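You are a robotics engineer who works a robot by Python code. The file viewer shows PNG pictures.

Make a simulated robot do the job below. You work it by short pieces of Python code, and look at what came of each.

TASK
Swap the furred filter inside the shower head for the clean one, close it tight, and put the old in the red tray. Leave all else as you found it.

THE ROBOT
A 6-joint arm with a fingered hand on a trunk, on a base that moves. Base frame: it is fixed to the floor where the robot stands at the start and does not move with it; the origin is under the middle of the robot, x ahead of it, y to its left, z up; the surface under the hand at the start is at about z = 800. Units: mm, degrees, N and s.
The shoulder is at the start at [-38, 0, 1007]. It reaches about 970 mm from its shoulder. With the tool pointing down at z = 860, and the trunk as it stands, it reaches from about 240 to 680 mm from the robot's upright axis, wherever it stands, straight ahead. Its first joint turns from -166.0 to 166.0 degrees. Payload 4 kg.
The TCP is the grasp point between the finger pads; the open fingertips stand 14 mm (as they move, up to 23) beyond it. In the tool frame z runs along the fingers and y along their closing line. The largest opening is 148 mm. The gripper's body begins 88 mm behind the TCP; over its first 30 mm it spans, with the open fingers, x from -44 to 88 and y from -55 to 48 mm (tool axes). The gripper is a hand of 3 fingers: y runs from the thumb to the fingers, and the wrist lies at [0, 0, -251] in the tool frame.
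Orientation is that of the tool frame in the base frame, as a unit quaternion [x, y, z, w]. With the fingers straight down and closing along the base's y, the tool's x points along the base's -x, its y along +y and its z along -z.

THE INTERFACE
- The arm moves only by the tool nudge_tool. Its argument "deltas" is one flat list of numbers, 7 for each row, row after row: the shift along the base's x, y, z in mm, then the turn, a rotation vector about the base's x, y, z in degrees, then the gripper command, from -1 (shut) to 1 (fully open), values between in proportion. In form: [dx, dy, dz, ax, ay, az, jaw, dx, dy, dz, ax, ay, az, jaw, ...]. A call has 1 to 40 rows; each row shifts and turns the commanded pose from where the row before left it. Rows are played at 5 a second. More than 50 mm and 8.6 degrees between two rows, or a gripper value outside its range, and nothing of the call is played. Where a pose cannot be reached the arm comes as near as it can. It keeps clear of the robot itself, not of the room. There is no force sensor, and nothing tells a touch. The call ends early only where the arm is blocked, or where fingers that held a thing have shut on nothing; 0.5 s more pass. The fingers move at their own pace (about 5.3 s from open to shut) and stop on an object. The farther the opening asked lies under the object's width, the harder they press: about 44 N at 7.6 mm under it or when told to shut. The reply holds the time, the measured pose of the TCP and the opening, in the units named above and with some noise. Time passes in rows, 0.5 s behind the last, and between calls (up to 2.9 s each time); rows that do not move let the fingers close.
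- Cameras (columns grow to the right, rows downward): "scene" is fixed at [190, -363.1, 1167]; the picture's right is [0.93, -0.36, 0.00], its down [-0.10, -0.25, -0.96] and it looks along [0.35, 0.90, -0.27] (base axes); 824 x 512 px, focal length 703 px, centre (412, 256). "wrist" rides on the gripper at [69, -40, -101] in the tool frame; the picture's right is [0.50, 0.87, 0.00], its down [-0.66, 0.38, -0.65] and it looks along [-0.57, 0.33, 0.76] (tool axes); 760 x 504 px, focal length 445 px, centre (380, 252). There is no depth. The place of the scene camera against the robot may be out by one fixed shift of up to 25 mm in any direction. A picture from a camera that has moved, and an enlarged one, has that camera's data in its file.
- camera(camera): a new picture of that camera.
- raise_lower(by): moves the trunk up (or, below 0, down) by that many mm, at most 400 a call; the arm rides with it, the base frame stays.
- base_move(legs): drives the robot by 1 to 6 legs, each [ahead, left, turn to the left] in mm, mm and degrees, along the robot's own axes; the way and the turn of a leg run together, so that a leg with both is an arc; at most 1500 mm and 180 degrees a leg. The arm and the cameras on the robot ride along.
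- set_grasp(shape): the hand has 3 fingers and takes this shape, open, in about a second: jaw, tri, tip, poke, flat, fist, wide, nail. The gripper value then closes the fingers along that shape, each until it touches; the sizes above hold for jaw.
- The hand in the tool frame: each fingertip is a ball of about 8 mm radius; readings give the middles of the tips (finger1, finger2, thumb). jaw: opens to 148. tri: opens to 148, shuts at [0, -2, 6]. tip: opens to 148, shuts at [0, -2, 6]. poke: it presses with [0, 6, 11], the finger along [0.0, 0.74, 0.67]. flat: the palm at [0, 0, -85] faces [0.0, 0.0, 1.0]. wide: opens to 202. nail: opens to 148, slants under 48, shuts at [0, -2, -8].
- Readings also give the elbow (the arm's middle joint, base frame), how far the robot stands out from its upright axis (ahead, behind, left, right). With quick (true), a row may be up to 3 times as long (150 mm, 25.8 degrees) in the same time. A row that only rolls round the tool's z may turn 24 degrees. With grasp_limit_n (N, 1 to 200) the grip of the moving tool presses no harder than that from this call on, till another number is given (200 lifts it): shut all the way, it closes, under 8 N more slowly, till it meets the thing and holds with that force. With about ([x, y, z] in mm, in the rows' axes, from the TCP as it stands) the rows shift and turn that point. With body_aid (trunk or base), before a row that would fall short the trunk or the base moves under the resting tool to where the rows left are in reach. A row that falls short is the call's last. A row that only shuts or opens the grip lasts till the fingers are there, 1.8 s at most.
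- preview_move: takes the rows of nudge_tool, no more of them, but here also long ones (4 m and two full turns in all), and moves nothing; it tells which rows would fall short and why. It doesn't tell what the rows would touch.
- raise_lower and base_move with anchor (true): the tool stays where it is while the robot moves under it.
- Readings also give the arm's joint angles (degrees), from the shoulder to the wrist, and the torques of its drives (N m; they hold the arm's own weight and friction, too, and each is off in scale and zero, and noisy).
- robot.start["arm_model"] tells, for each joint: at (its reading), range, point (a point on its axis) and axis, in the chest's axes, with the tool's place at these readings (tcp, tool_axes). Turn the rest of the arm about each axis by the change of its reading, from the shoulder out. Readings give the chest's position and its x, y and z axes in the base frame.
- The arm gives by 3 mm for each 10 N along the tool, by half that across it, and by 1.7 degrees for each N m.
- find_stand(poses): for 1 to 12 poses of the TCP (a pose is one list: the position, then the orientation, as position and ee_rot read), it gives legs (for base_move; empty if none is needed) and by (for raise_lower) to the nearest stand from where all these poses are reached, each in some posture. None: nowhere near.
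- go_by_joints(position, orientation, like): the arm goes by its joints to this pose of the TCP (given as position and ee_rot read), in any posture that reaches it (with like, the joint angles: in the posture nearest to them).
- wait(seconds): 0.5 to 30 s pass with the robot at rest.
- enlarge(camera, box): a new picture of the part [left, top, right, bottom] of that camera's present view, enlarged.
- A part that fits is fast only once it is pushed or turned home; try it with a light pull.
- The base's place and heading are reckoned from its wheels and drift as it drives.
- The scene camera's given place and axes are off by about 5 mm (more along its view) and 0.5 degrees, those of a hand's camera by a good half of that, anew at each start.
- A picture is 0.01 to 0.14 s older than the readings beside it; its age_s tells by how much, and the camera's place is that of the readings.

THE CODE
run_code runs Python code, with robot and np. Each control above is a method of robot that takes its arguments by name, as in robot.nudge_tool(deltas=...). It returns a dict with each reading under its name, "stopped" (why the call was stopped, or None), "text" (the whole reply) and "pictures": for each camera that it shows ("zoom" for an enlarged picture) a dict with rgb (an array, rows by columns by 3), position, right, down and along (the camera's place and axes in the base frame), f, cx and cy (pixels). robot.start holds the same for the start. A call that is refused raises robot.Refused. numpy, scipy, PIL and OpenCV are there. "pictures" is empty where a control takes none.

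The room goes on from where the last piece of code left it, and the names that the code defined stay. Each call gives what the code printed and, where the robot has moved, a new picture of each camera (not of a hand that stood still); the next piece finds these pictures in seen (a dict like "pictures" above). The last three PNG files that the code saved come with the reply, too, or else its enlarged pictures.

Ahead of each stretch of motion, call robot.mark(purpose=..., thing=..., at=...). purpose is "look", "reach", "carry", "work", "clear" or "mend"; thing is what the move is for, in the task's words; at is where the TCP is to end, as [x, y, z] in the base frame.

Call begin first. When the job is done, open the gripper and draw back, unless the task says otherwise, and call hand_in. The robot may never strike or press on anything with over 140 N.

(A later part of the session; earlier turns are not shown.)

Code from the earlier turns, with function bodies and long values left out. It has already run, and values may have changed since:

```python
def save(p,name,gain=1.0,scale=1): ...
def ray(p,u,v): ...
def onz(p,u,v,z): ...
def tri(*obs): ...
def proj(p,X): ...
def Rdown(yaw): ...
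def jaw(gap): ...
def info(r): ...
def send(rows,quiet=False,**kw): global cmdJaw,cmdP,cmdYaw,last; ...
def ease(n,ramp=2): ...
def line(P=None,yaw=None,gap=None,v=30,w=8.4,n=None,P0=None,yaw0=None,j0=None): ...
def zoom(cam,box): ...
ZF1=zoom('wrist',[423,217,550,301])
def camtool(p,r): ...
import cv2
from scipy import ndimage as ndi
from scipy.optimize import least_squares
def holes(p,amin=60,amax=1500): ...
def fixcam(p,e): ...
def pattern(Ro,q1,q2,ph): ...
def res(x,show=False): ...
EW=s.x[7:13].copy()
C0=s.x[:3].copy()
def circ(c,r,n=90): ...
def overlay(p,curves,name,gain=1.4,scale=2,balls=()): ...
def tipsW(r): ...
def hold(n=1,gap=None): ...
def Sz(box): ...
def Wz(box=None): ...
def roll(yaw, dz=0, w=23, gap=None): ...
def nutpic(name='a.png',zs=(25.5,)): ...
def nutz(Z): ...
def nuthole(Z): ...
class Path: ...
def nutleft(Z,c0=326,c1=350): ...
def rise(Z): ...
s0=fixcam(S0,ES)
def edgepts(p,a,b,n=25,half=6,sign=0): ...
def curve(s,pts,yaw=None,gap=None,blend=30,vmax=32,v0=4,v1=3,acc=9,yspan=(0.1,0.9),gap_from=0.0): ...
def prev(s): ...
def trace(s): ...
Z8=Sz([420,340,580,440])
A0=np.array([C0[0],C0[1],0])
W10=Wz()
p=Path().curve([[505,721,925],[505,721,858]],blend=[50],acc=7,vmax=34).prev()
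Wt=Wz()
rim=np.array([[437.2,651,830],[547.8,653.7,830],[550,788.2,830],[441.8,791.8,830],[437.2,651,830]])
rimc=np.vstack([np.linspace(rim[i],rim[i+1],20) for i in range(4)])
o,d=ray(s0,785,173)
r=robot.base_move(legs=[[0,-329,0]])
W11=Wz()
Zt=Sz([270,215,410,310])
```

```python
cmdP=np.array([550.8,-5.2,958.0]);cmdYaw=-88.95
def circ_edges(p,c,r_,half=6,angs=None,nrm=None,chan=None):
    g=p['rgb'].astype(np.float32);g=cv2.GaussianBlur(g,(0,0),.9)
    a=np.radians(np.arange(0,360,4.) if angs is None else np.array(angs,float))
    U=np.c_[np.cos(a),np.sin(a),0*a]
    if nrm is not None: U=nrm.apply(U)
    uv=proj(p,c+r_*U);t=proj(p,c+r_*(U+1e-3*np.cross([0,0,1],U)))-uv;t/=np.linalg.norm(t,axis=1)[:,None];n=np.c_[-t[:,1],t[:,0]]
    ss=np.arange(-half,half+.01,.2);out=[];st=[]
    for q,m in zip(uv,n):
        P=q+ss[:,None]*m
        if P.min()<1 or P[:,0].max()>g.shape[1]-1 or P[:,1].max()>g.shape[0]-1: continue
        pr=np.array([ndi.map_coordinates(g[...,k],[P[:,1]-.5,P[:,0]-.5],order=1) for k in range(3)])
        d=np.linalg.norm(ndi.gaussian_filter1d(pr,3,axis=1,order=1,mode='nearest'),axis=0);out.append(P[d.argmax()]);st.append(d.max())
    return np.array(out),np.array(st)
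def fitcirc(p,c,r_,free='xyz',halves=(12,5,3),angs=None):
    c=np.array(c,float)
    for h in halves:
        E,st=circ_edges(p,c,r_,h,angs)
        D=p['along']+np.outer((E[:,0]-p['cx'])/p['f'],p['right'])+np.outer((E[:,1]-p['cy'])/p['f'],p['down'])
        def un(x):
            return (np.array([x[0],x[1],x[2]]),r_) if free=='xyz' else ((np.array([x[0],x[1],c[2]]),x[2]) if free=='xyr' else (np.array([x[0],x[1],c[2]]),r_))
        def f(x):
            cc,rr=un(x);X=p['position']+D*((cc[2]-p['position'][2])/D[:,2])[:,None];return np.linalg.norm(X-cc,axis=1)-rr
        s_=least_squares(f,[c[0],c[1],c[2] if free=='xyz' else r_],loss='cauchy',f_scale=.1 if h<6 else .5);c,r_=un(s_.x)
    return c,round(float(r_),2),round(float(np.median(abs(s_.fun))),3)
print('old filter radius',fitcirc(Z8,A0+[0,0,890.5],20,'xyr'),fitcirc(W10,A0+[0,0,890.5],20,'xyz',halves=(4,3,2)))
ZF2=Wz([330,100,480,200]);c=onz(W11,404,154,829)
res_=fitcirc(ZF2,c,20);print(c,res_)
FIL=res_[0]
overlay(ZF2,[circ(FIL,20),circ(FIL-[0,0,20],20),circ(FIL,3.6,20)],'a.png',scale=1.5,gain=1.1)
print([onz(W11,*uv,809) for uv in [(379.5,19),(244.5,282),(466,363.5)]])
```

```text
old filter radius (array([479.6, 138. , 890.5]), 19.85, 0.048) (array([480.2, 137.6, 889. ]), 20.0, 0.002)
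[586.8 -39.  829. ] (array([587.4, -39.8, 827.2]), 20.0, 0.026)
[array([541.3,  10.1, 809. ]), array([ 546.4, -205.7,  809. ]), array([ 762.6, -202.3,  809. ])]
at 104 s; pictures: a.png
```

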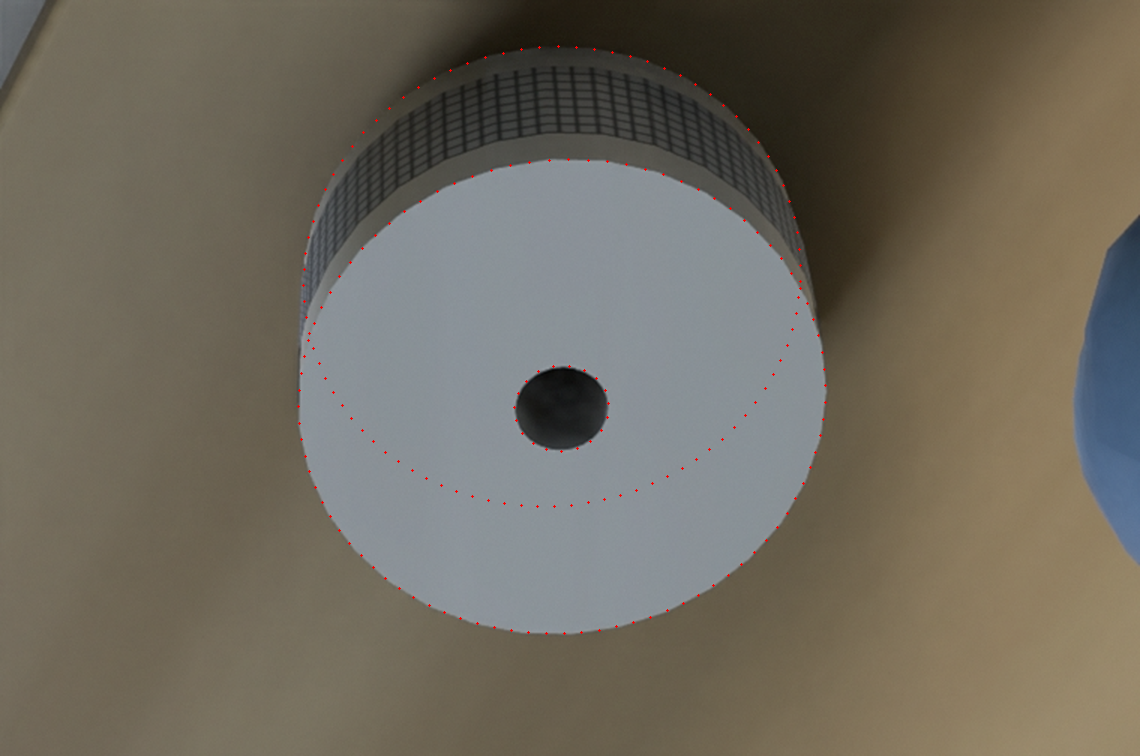

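```python
robot.mark(purpose='reach',thing='clean filter',at=[587,-39.4,826])
r=Path().curve([[587.6,-39.4,885],[587.6,-39.4,825.6]],gap=52,blend=[30],acc=6,v1=3).go()
Z=Wz([250,150,510,322]);T=np.array(r['position'])
c=fitcirc(Z,[587,-39.4,828.5],19.85,halves=(25,12,5,3));print(c,c[0]-T)
overlay(Z,[circ(c[0],19.85)],'a.png',scale=1,gain=1.1)
if np.linalg.norm((c[0]-T)[:2])<2.0 and 0<(c[0]-T)[2]<4.5:
    r=Path().grip(0).go(grasp_limit_n=12)
    Z=Wz([250,150,510,322]);T=np.array(r['position'])
    c=fitcirc(Z,c[0],19.85,halves=(25,12,5,3));print(c,c[0]-T)
    overlay(Z,[circ(c[0],19.85),circ(c[0]-[0,0,19.85],19.85)],'b.png',scale=1.5,gain=1.1)
```

```text
t 106.3 stop None | cmd [587.6 -39.4 825.6] -89.0 | pos [586.6 -39.3 826.1] roterr [-0.0, 0.16, 0.0] gap 52.2
   tips [[28.5, 16.8, 5.8], [-29.6, 16.8, 5.6], [0.2, -34.3, 5.9]] centre [586.4 -39.6 820.3]
   q [4.8, 38.1, 0.0, 72.0, 1.1, 58.9, -5.3] tau [-0.86, -22.09, -0.58, -6.93, -0.05, -0.04, 0.04]
(array([586.7, -38.2, 827.1]), 19.85, 0.026) [0.1 1.1 1. ]
t 107.6 stop None | cmd [587.6 -39.4 825.6] -89.0 | pos [586.5 -39.2 826.4] roterr [-0.0, 0.16, 0.0] gap 34.1
   tips [[21.9, 12.0, 4.8], [-21.5, 12.4, 4.6], [-0.3, -22.5, 6.0]] centre [587.1 -39.2 821.3]
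   q [4.8, 38.1, 0.0, 72.0, 1.1, 58.9, -5.3] tau [-0.69, -21.18, -0.38, -7.19, -0.02, 0.04, 0.0]
(array([590. , -37.8, 827.6]), 19.85, 0.066) [3.5 1.4 1.2]
at 108 s; pictures: scene, wrist, a.png, b.png
```

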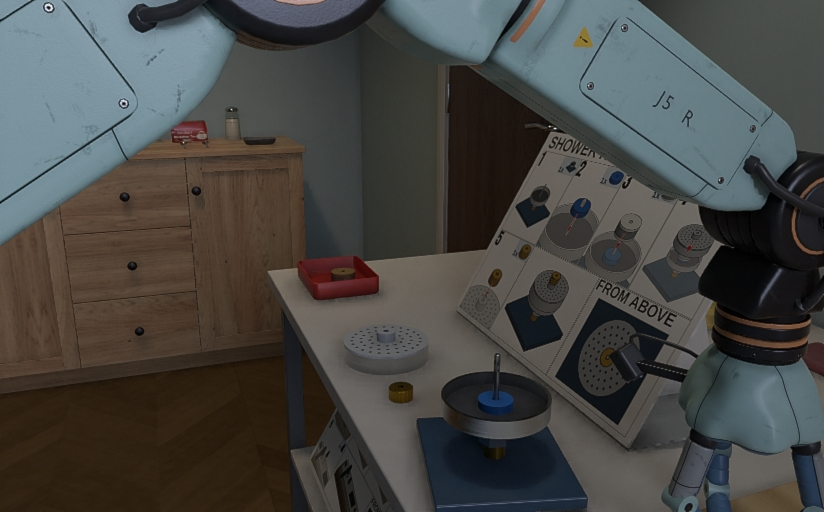

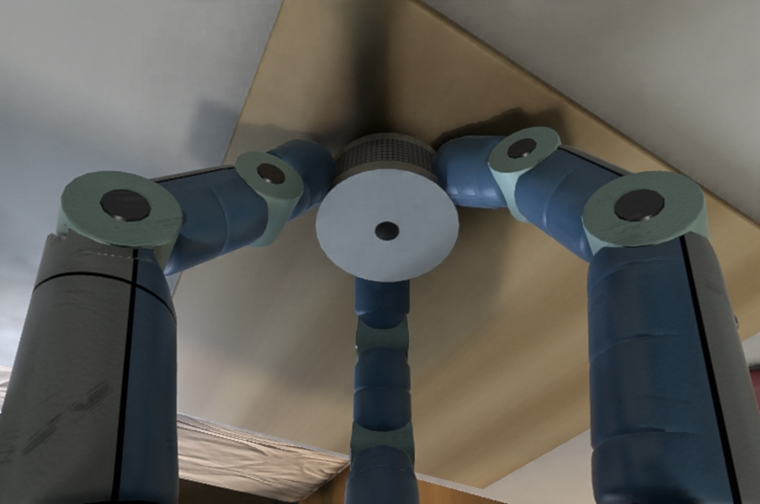

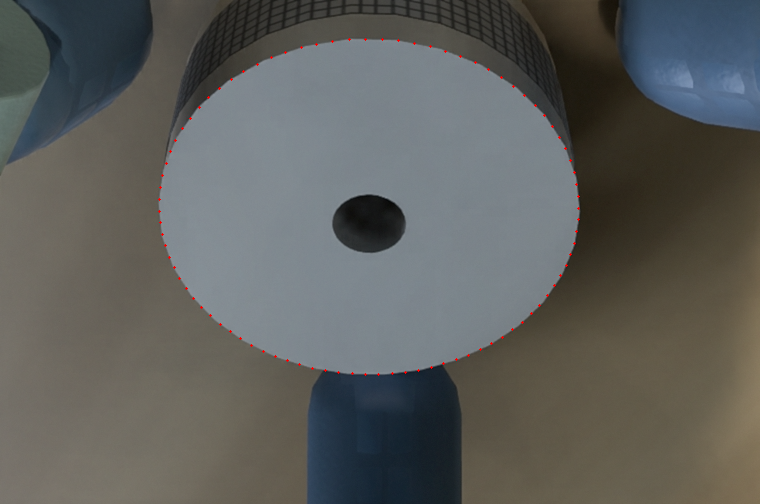

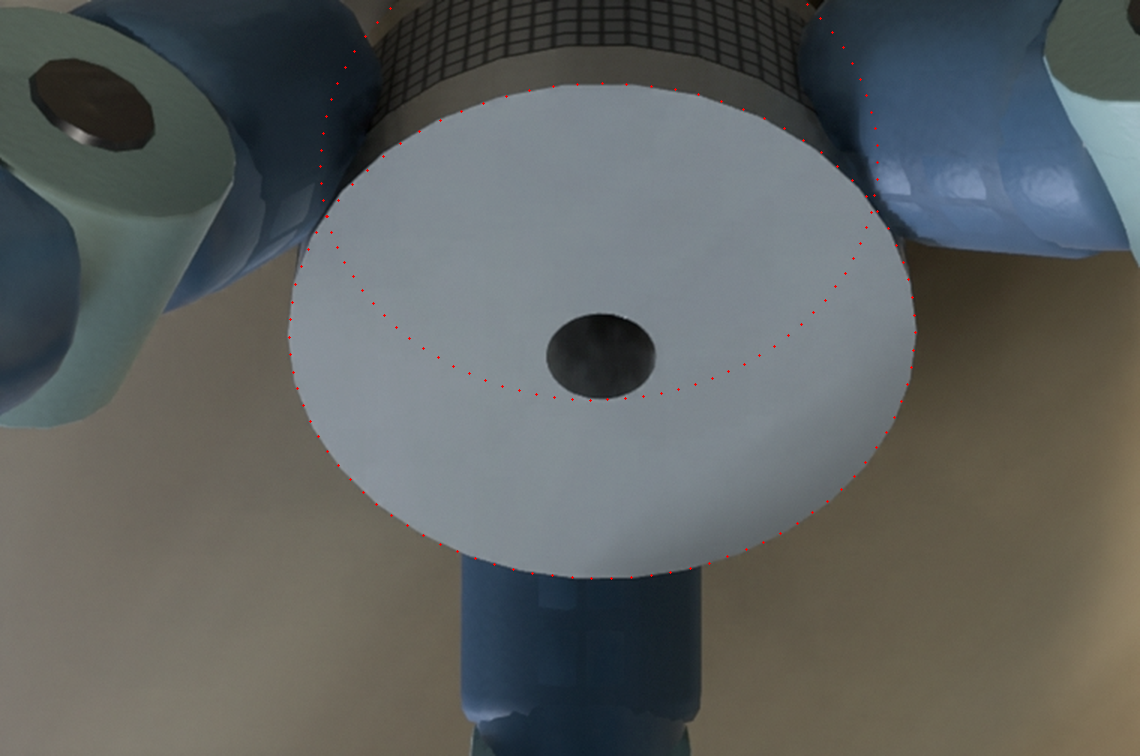

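```python
robot.mark(purpose='carry',thing='clean filter onto the rod in the shower head',at=[481.5,139,889])
r=Path().curve([[587.6,-39.4,945],[481.8,139.1,962],[481.8,139.1,941]],blend=[70,16],acc=6,v0=3,v1=2).go()
def look_filter():
    global Zs,Zw
    Zs=Sz([430,295,570,382]);Zw=Wz([220,60,540,300])
    T=np.array(last['position'])
    return T
T=look_filter()
f=fitcirc(Zw,T+[1.3,.5,1.5],19.85,halves=(25,12,5,3));print('filter',f,f[0]-T)
Zs2=Sz([420,340,580,440]);print('spacer (scene)',fitcirc(Zs2,A0+[0,0,870.6],16,'xyr',halves=(5,3,2)),'bowl',fitcirc(Zs2,A0+[0,0,874.6],49.5,'xyr',halves=(4,3,2)))
overlay(Zw,[circ(f[0],19.85)],'a.png',scale=1.5,gain=1.2);overlay(Zs,[circ(C0+[0,0,20.7],2,12),circ(A0+[0,0,f[0][2]],19.85),circ(A0+[0,0,f[0][2]-19.85],19.85)],'b.png',scale=1.5)
```

```text
t 111.1 stop None | cmd [481.8 139.1 941. ] -89.0 | pos [480.7 139.2 940.9] roterr [-0.0, 0.16, 0.0] gap 35.0
   tips [[20.8, 13.4, 5.2], [-21.7, 13.4, 5.2], [-0.3, -23.2, 4.9]] centre [481.9 138.8 935.8]
   q [-15.4, 17.6, 0.0, 89.5, -3.3, 62.4, 16.6] tau [-1.46, -17.37, -0.5, -7.48, 0.01, 0.07, -0.06]
filter (array([484. , 139.7, 942.5]), 19.85, 0.058) [3.3 0.5 1.6]
spacer (scene) (array([479.8, 138.4, 870.6]), 15.93, 0.028) bowl (array([479.8, 138. , 874.6]), 49.59, 0.047)
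at 111 s; pictures: scene, wrist, a.png, b.png
```

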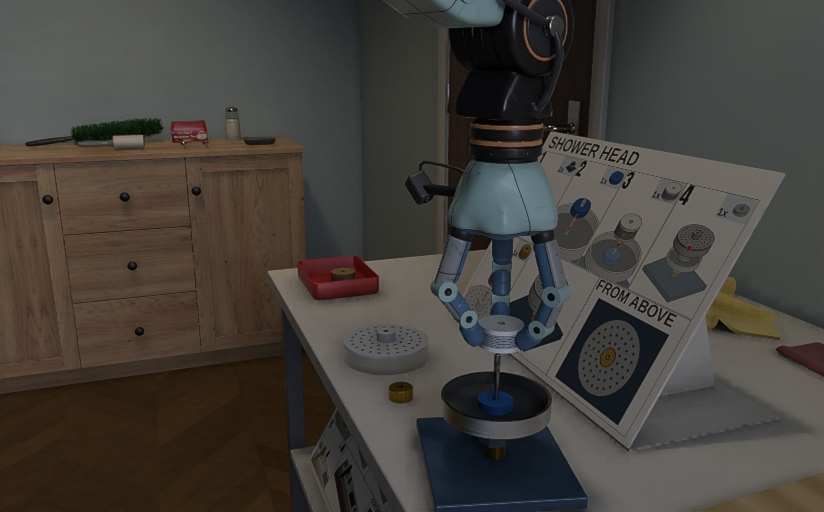

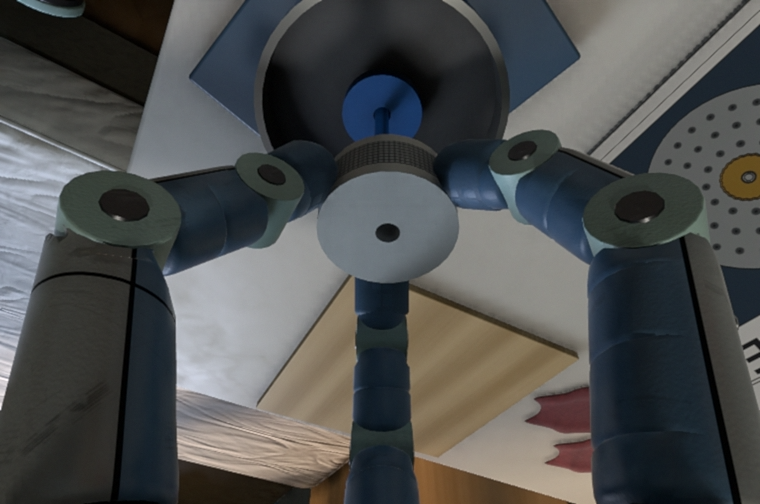

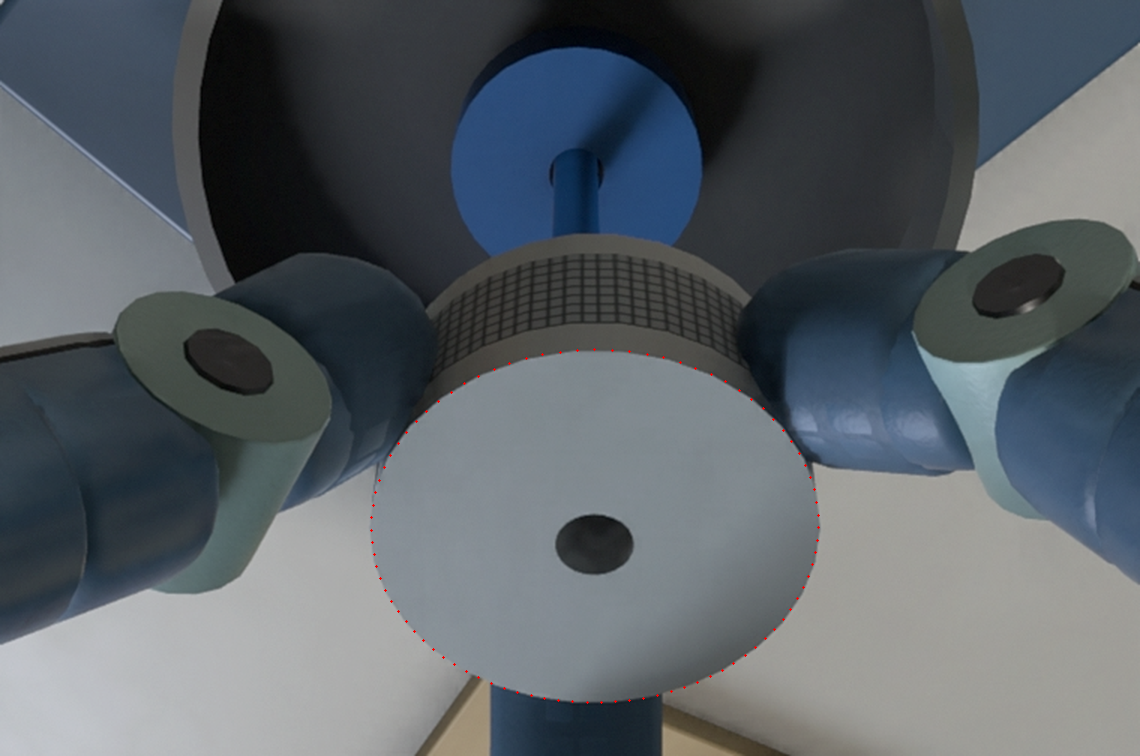

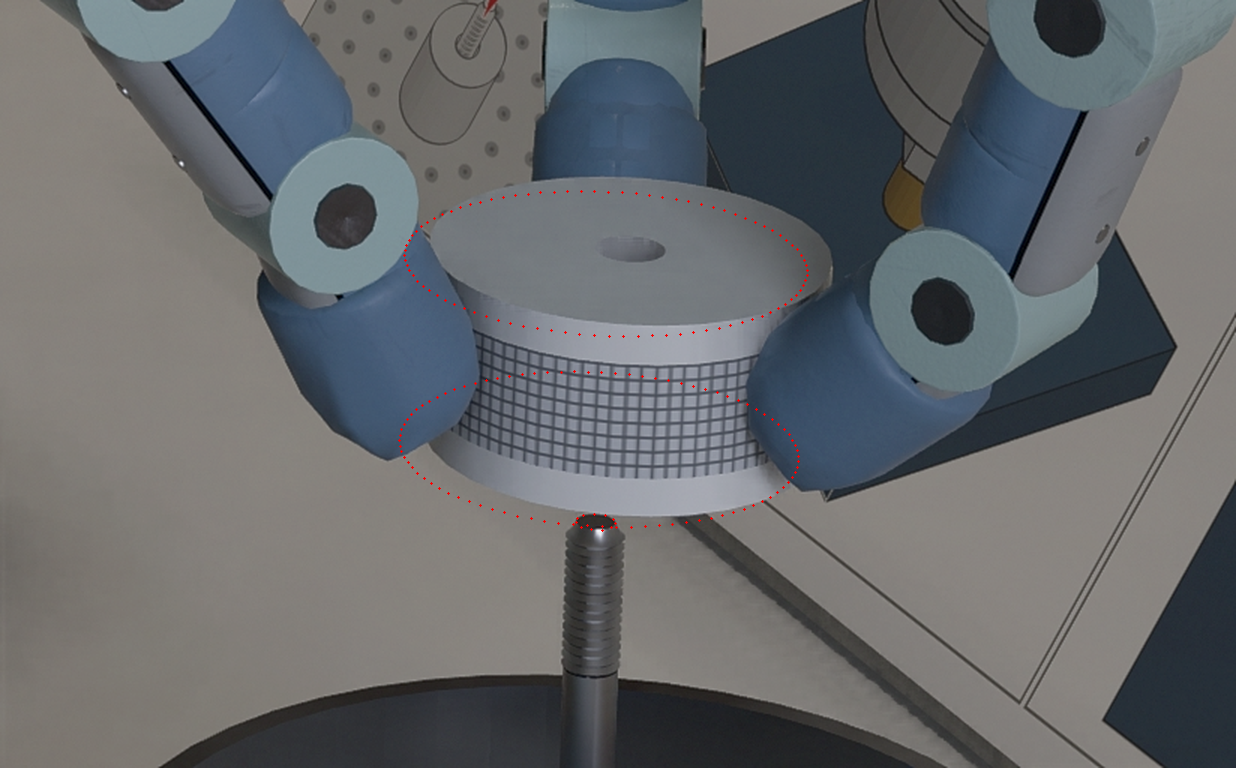

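```python
AX=np.array([479.65,137.8,0.])
def shifted(p,d):
    q=dict(p);q['position']=p['position']+d;return q
def lateral(p,X):
    # offset of X from the axis, across the camera's horizontal line of sight
    d=(AX-p['position'])[:2];d/=np.linalg.norm(d);n=np.array([-d[1],d[0]]);return n,(np.array(X)-AX)[:2]@n
def solve2(a,b): return np.linalg.solve(np.array([a[0],b[0]]),[a[1],b[1]])
def measure_filter(DR):
    T=np.array(last['position'])
    Wf=Wz([190,0,580,300]);Zs=Sz([430,295,570,382])
    ca=210+cmdYaw
    b=fitcirc(Wf,AX+DR+[0,0,874.5],49.55,halves=(5,3,2),angs=ca+np.r_[-100:-50:2,50:100:2])
    sp=fitcirc(Wf,AX+DR+[0,0,870.6],15.9,halves=(10,5,3,2),angs=ca+np.r_[-120:120:3])
    f=fitcirc(Wf,T+[2.5,.5,1.5],19.85,halves=(12,8,5,3))
    print('wrist: bowl',b,'spacer',sp,'filter',f)
    sp2=fitcirc(Wf,[sp[0][0],sp[0][1],870.6+b[0][2]-874.5],15.9,'xy',halves=(5,3,2),angs=ca+np.r_[-120:120:3])
    d=AX+[0,0,874.5]-b[0];w=shifted(Wf,d);F=f[0]+d
    fb=fitcirc(w,F-[0,0,19.85],19.85,'xy',halves=(3,2),angs=ca+np.r_[-38:38:2])
    fs=fitcirc(Zs,F,19.85,'xy',halves=(8,4,3),angs=np.r_[0:360:3])
    fsb=fitcirc(Zs,fs[0]-[0,0,19.85],19.85,'xy',halves=(5,3),angs=240+np.r_[-55:45:2])
    print('rel wrist top',F-AX,'bottom',fb[0]-AX,'spacer',sp2[0]+d-AX,'| scene top',fs[0]-AX,'bottom',fsb[0]-AX)
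    top=solve2(lateral(w,F),lateral(Zs,fs[0]));bot=solve2(lateral(w,fb[0]),lateral(Zs,fsb[0]))
    print('laterals only: top',np.round(top,2).tolist(),'bottom',np.round(bot,2).tolist(),'tri',tri((w,*proj(w,F)),(Zs,*proj(Zs,fs[0])))[0]-AX)
    overlay(w,[circ(F,19.85),circ(fb[0],19.85),circ(AX+[0,0,874.5],49.55),circ(AX+[0,0,870.6],15.9)],'a.png',scale=1.5,gain=1.3)
    overlay(Zs,[circ(fs[0],19.85),circ(fsb[0],19.85),np.linspace(AX+[0,0,880],AX+[0,0,950],36)],'b.png',scale=1.3)
    return top,bot
top,bot=measure_filter(np.array([2.3,0.5,0]))
```

```text
wrist: bowl (array([481.2, 141. , 874.2]), 49.55, 0.038) spacer (array([481.2, 141.3, 870.5]), 15.9, 0.04) filter (array([484. , 139.8, 942.5]), 19.85, 0.054)
rel wrist top [  2.8  -1.3 942.8] bottom [  2.7  -0.9 922.9] spacer [  0.    0.3 870.6] | scene top [  3.5   0.8 942.8] bottom [  3.4   0.6 922.9]
laterals only: top [2.59, -0.93] bottom [2.64, -0.82] tri [  2.6  -0.8 943.5]
at 111 s; pictures: a.png, b.png
```

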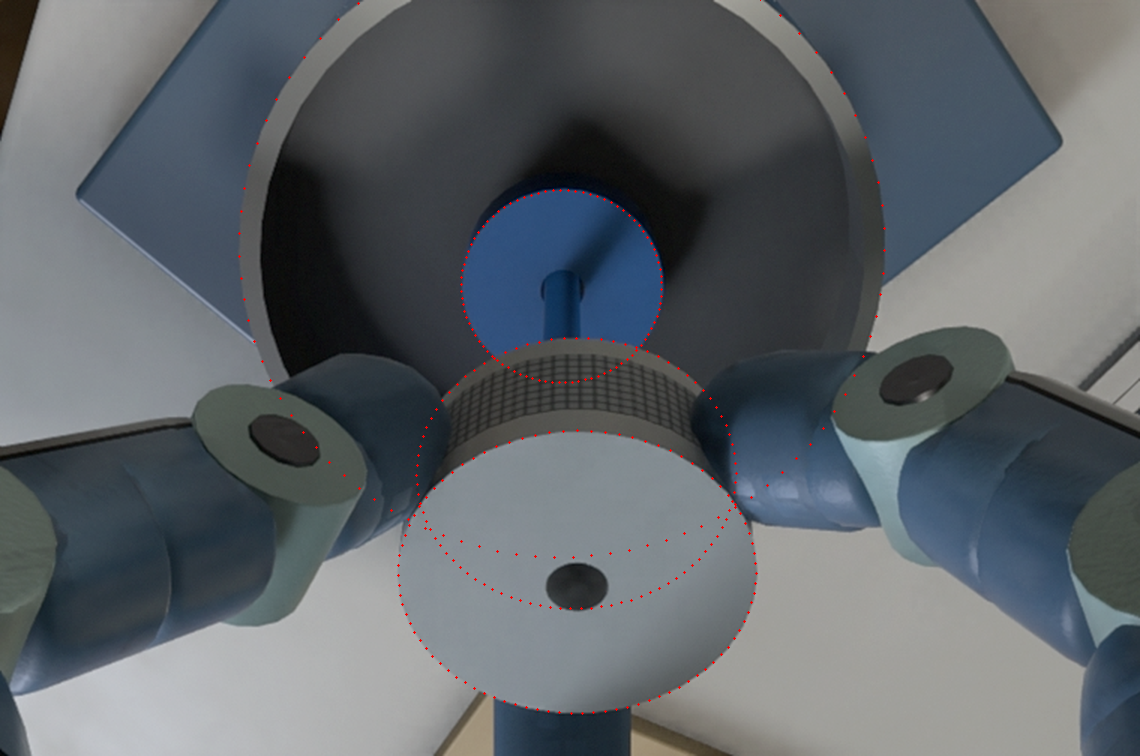

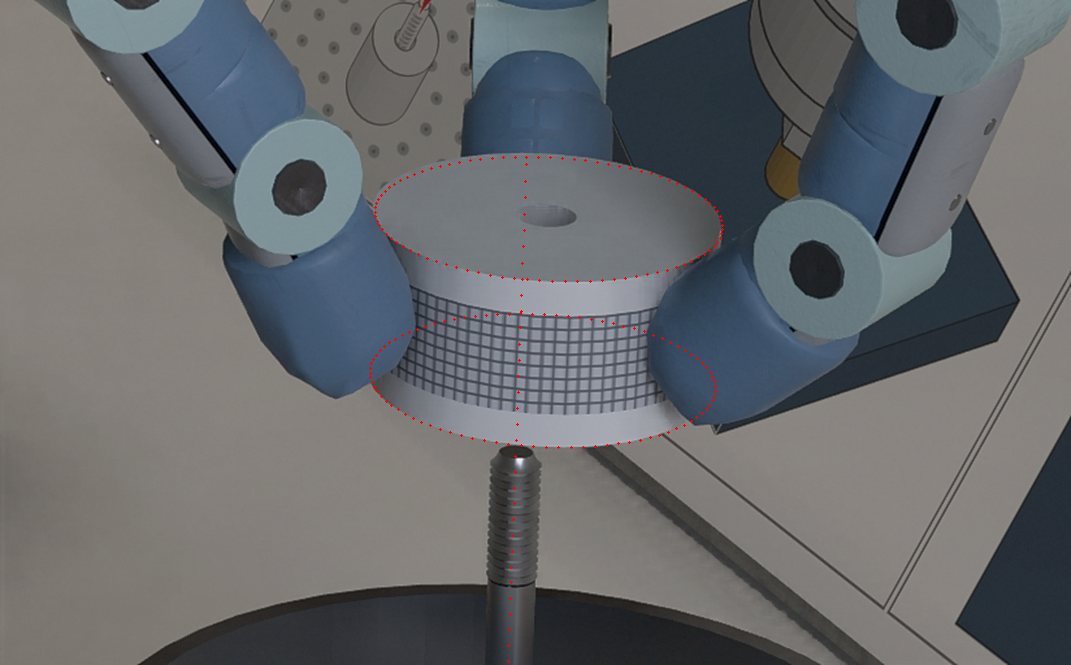

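```python
r=Path().add([[-1.8,0.6,-2.5,0,0,0,-1],[-0.8,0.25,-2.3,0,0,0,-1],[0,0,-1.5,0,0,0,-1]]).go()
DR=np.array([1.6,3.0,0])
top,bot=measure_filter(DR)
```

```text
t 112.2 stop None | cmd [479.2 139.9 934.7] -89.0 | pos [477.1 139.  933.7] roterr [-0.0, 0.16, 0.0] gap 34.4
   tips [[21.6, 11.7, 5.0], [-21.1, 13.3, 5.0], [-0.3, -23.2, 4.9]] centre [477.7 139.1 928.7]
   q [-15.4, 17.6, 0.0, 90.6, -3.3, 61.1, 16.7] tau [-1.73, -16.6, -0.42, -7.44, -0.04, 0.01, -0.02]
wrist: bowl (array([482.1, 141.1, 875.1]), 49.55, 0.038) spacer (array([482. , 141.4, 871.4]), 15.9, 0.003) filter (array([482.2, 140.1, 936.9]), 19.85, 0.043)
rel wrist top [  0.1  -1.  936.3] bottom [  0.1  -0.8 916.4] spacer [  0.    0.3 870.6] | scene top [  0.8   0.8 936.3] bottom [  0.8   0.3 916.4]
laterals only: top [-0.05, -0.64] bottom [0.12, -0.83] tri [ -0.1  -0.6 936.9]
at 112 s; pictures: scene, wrist, a.png, b.png
```

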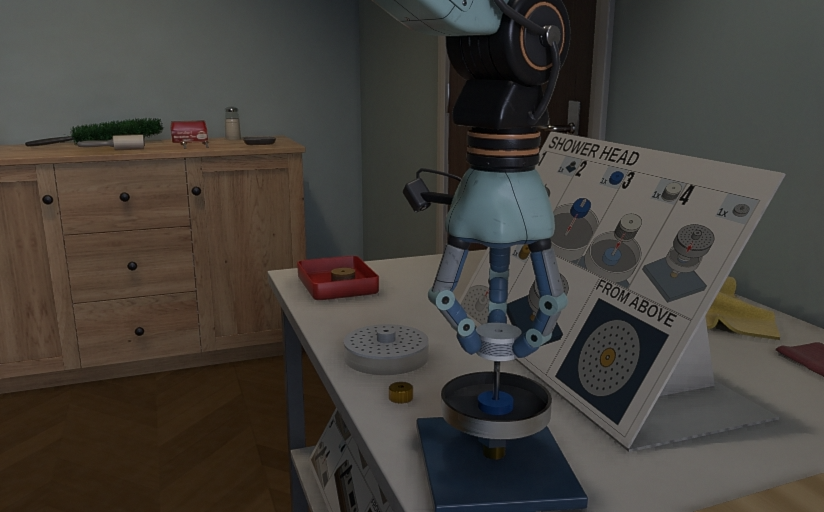

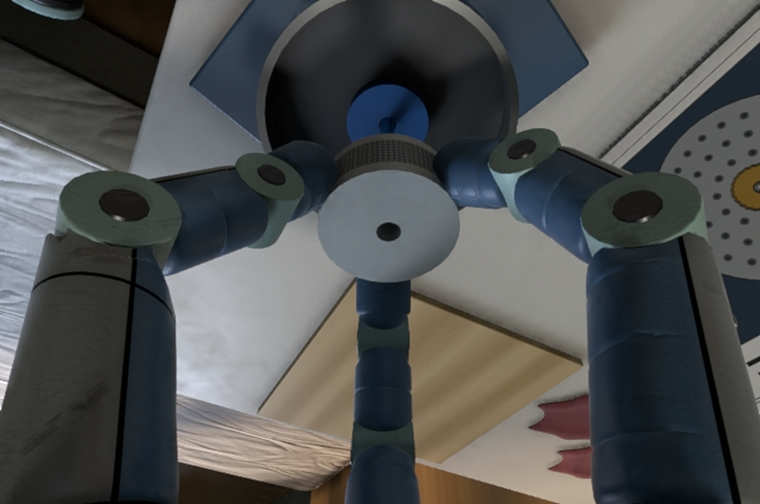

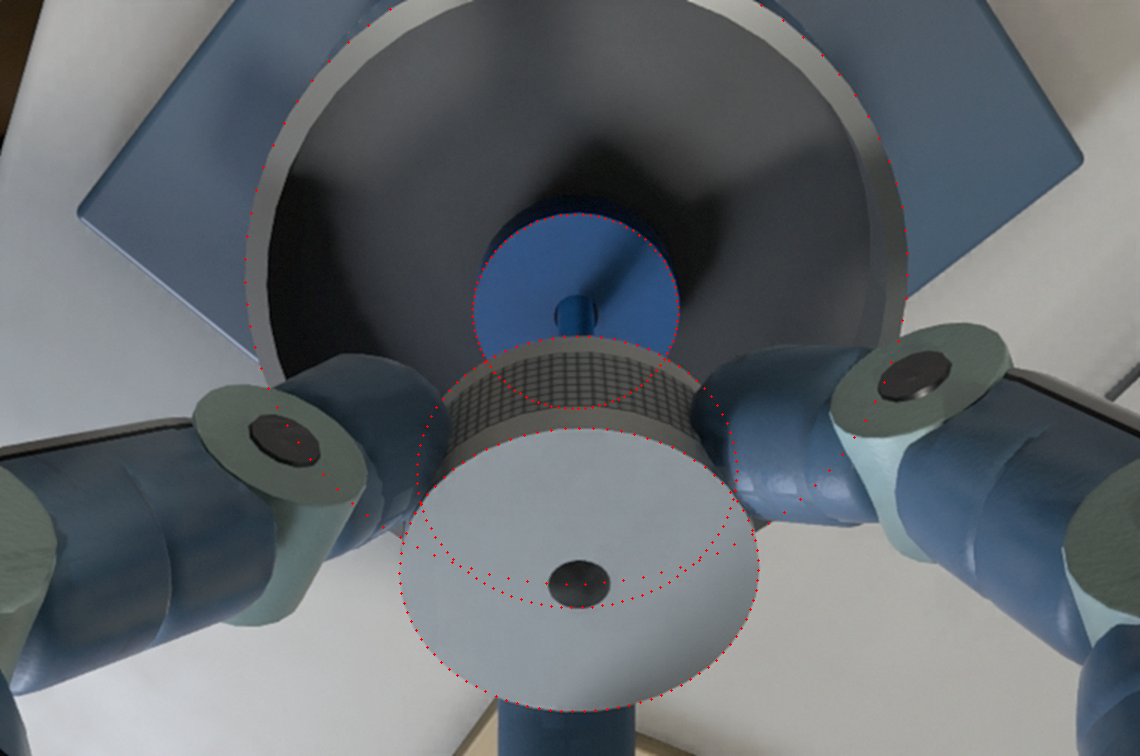

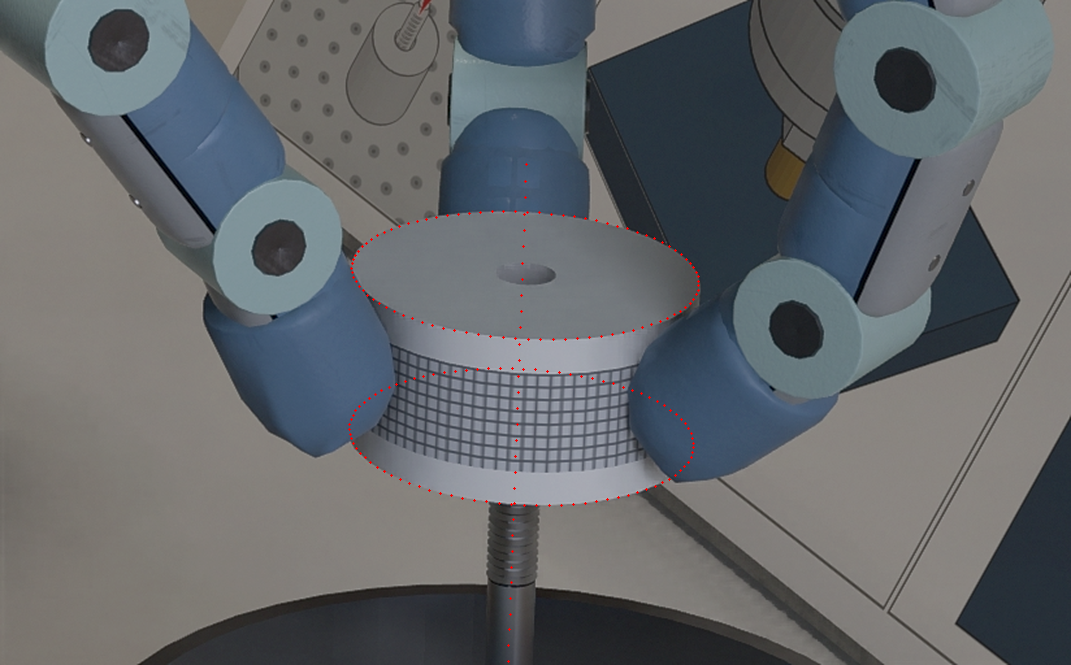

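```python
r=Path().add([[0,0.6,-1,0,0,0,-1],[0,0,-1.5,0,0,0,-1],[0,0,-2,0,0,0,-1],[0,0,-2,0,0,0,-1],[0,0,-2,0,0,0,-1]]).go()
top,bot=measure_filter(DR)
```

```text
t 113.5 stop None | cmd [479.2 140.5 926.2] -89.0 | pos [477.8 141.2 925.2] roterr [-0.0, 0.16, 0.0] gap 34.4
   tips [[21.1, 13.2, 5.0], [-21.7, 12.9, 5.1], [-0.3, -23.2, 4.9]] centre [478.8 140.9 920.2]
   q [-15.5, 18.2, 0.0, 91.1, -3.4, 60.1, 16.9] tau [-1.78, -17.15, -0.53, -6.93, -0.07, -0.04, 0.01]
wrist: bowl (array([481.7, 139.6, 875.6]), 49.55, 0.042) spacer (array([481.7, 140. , 871.7]), 15.9, 0.037) filter (array([480.4, 142.3, 931.2]), 19.85, 0.24)
rel wrist top [ -1.3   2.7 930.1] bottom [ -1.7   2.2 910.3] spacer [ -0.1   0.4 870.6] | scene top [ -1.3   1.9 930.1] bottom [ -2.5   2.3 910.3]
laterals only: top [-1.08, 2.33] bottom [-2.15, 2.98] tri [ -1.1   2.5 929.8]
at 114 s; pictures: scene, wrist, a.png, b.png
```

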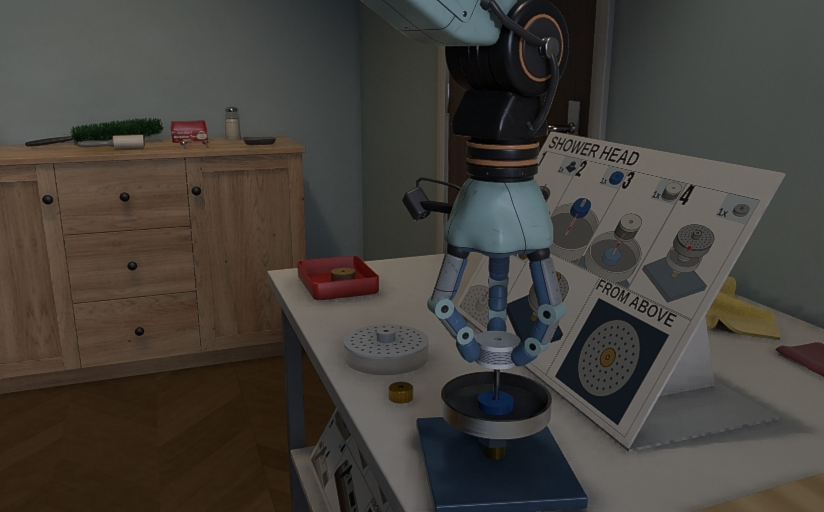

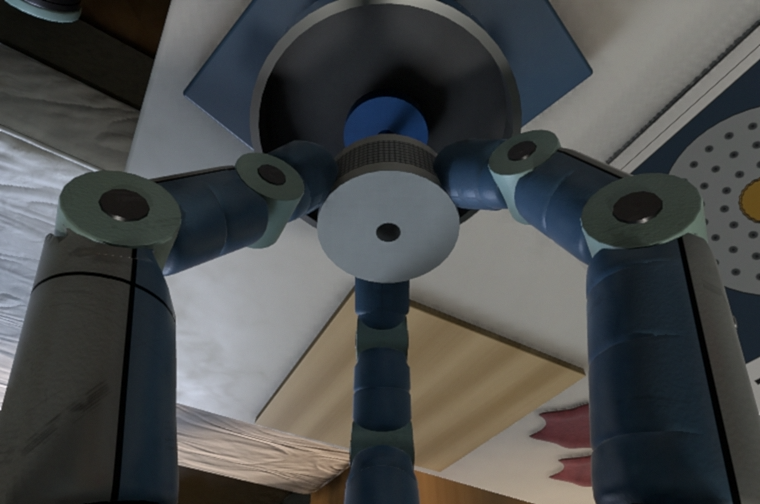

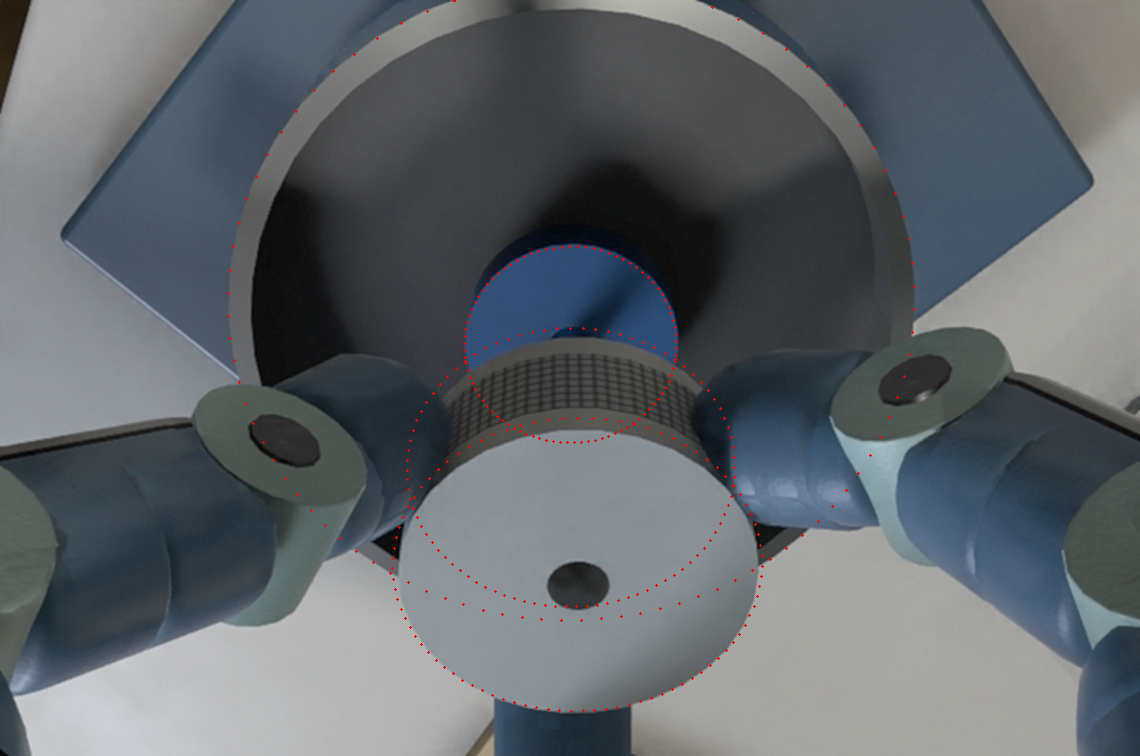

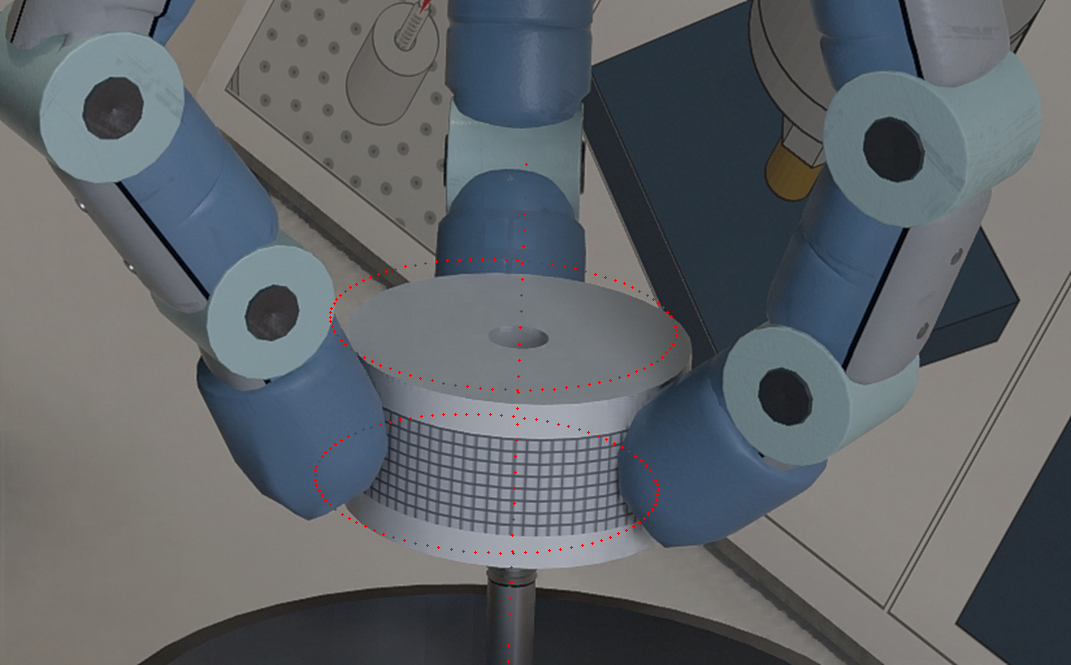

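```python
r=Path().add([[0,0,z,0,0,0,-1] for z in (-3,-4,-5,-5,-5,-5,-5,-3.5,-2,-1.5)]).go()
Z=Sz([420,340,580,440]);overlay(Z,[circ(C0+[0,0,20.7],2,12),circ(AX+[0,0,890.5],19.85),circ(AX+[0,0,870.6],19.85)],'a.png',scale=1.5)
```

```text
t 115.8 stop None | cmd [479.2 140.5 887.2] -89.0 | pos [478.3 139.1 887.7] roterr [-0.0, 0.16, 0.0] gap 34.0
   tips [[21.1, 13.2, 5.0], [-21.7, 12.9, 5.1], [-0.3, -23.2, 4.9]] centre [479.3 138.8 882.7]
   q [-15.3, 20.8, 0.0, 93.6, -3.5, 55.0, 17.0] tau [-1.58, -17.28, -0.66, -6.7, -0.04, -0.03, 0.0]
at 116 s; pictures: scene, wrist, a.png
```

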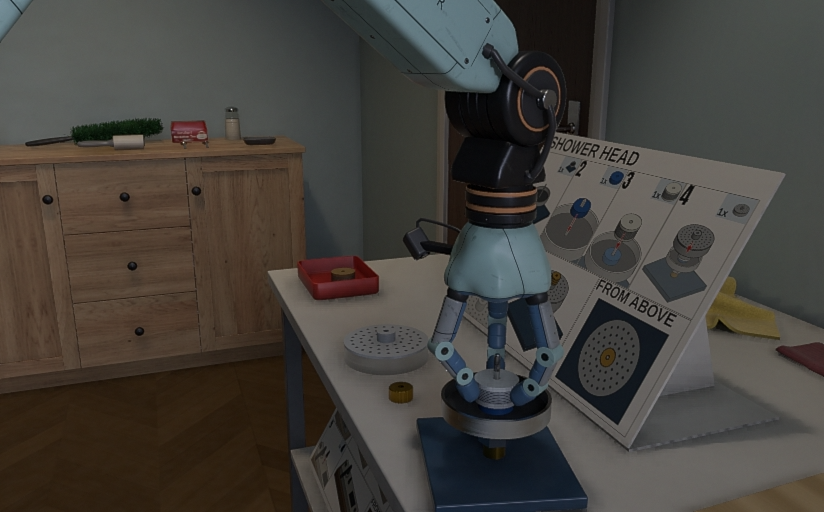

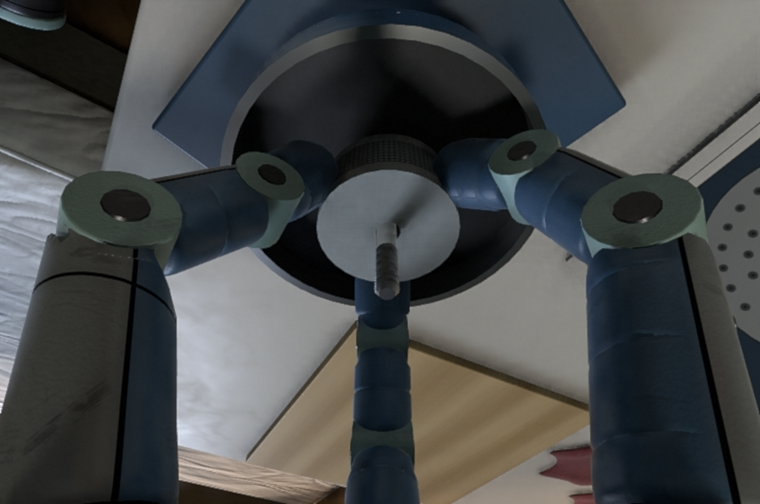

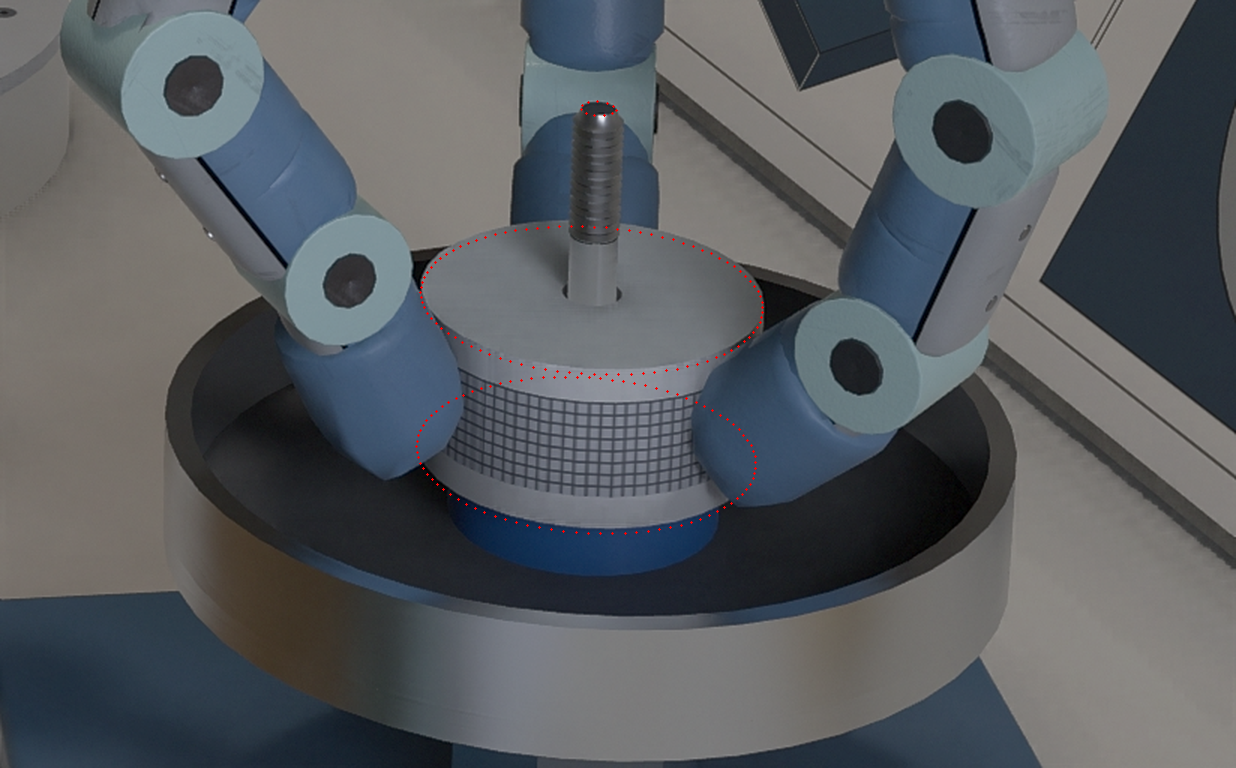

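```python
robot.mark(purpose='work',thing='clean filter (press home on the spacer)',at=[479,140,886])
r=Path().add([[0,0,-1.2,0,0,0,-1]]*2).go()
Z=Sz([420,340,580,440]);overlay(Z,[circ(C0+[0,0,20.7],2,12),circ(AX+[0,0,890.5],19.85),circ(AX+[0,0,870.6],19.85)],'a.png',scale=1.5)
```

```text
t 116.4 stop None | cmd [479.2 140.5 884.8] -89.0 | pos [477.6 139.4 886.7] roterr [0.0, 0.0, 0.0] gap 34.0
   tips [[21.1, 13.2, 5.0], [-20.7, 12.9, 4.2], [-0.3, -23.2, 4.9]] centre [478.6 139.5 882. ]
   q [-15.3, 20.7, 0.0, 93.9, -3.5, 54.7, 17.0] tau [-1.88, -15.34, -0.64, -6.29, -0.07, -0.12, 0.03]
at 116 s; pictures: scene, wrist, a.png
```

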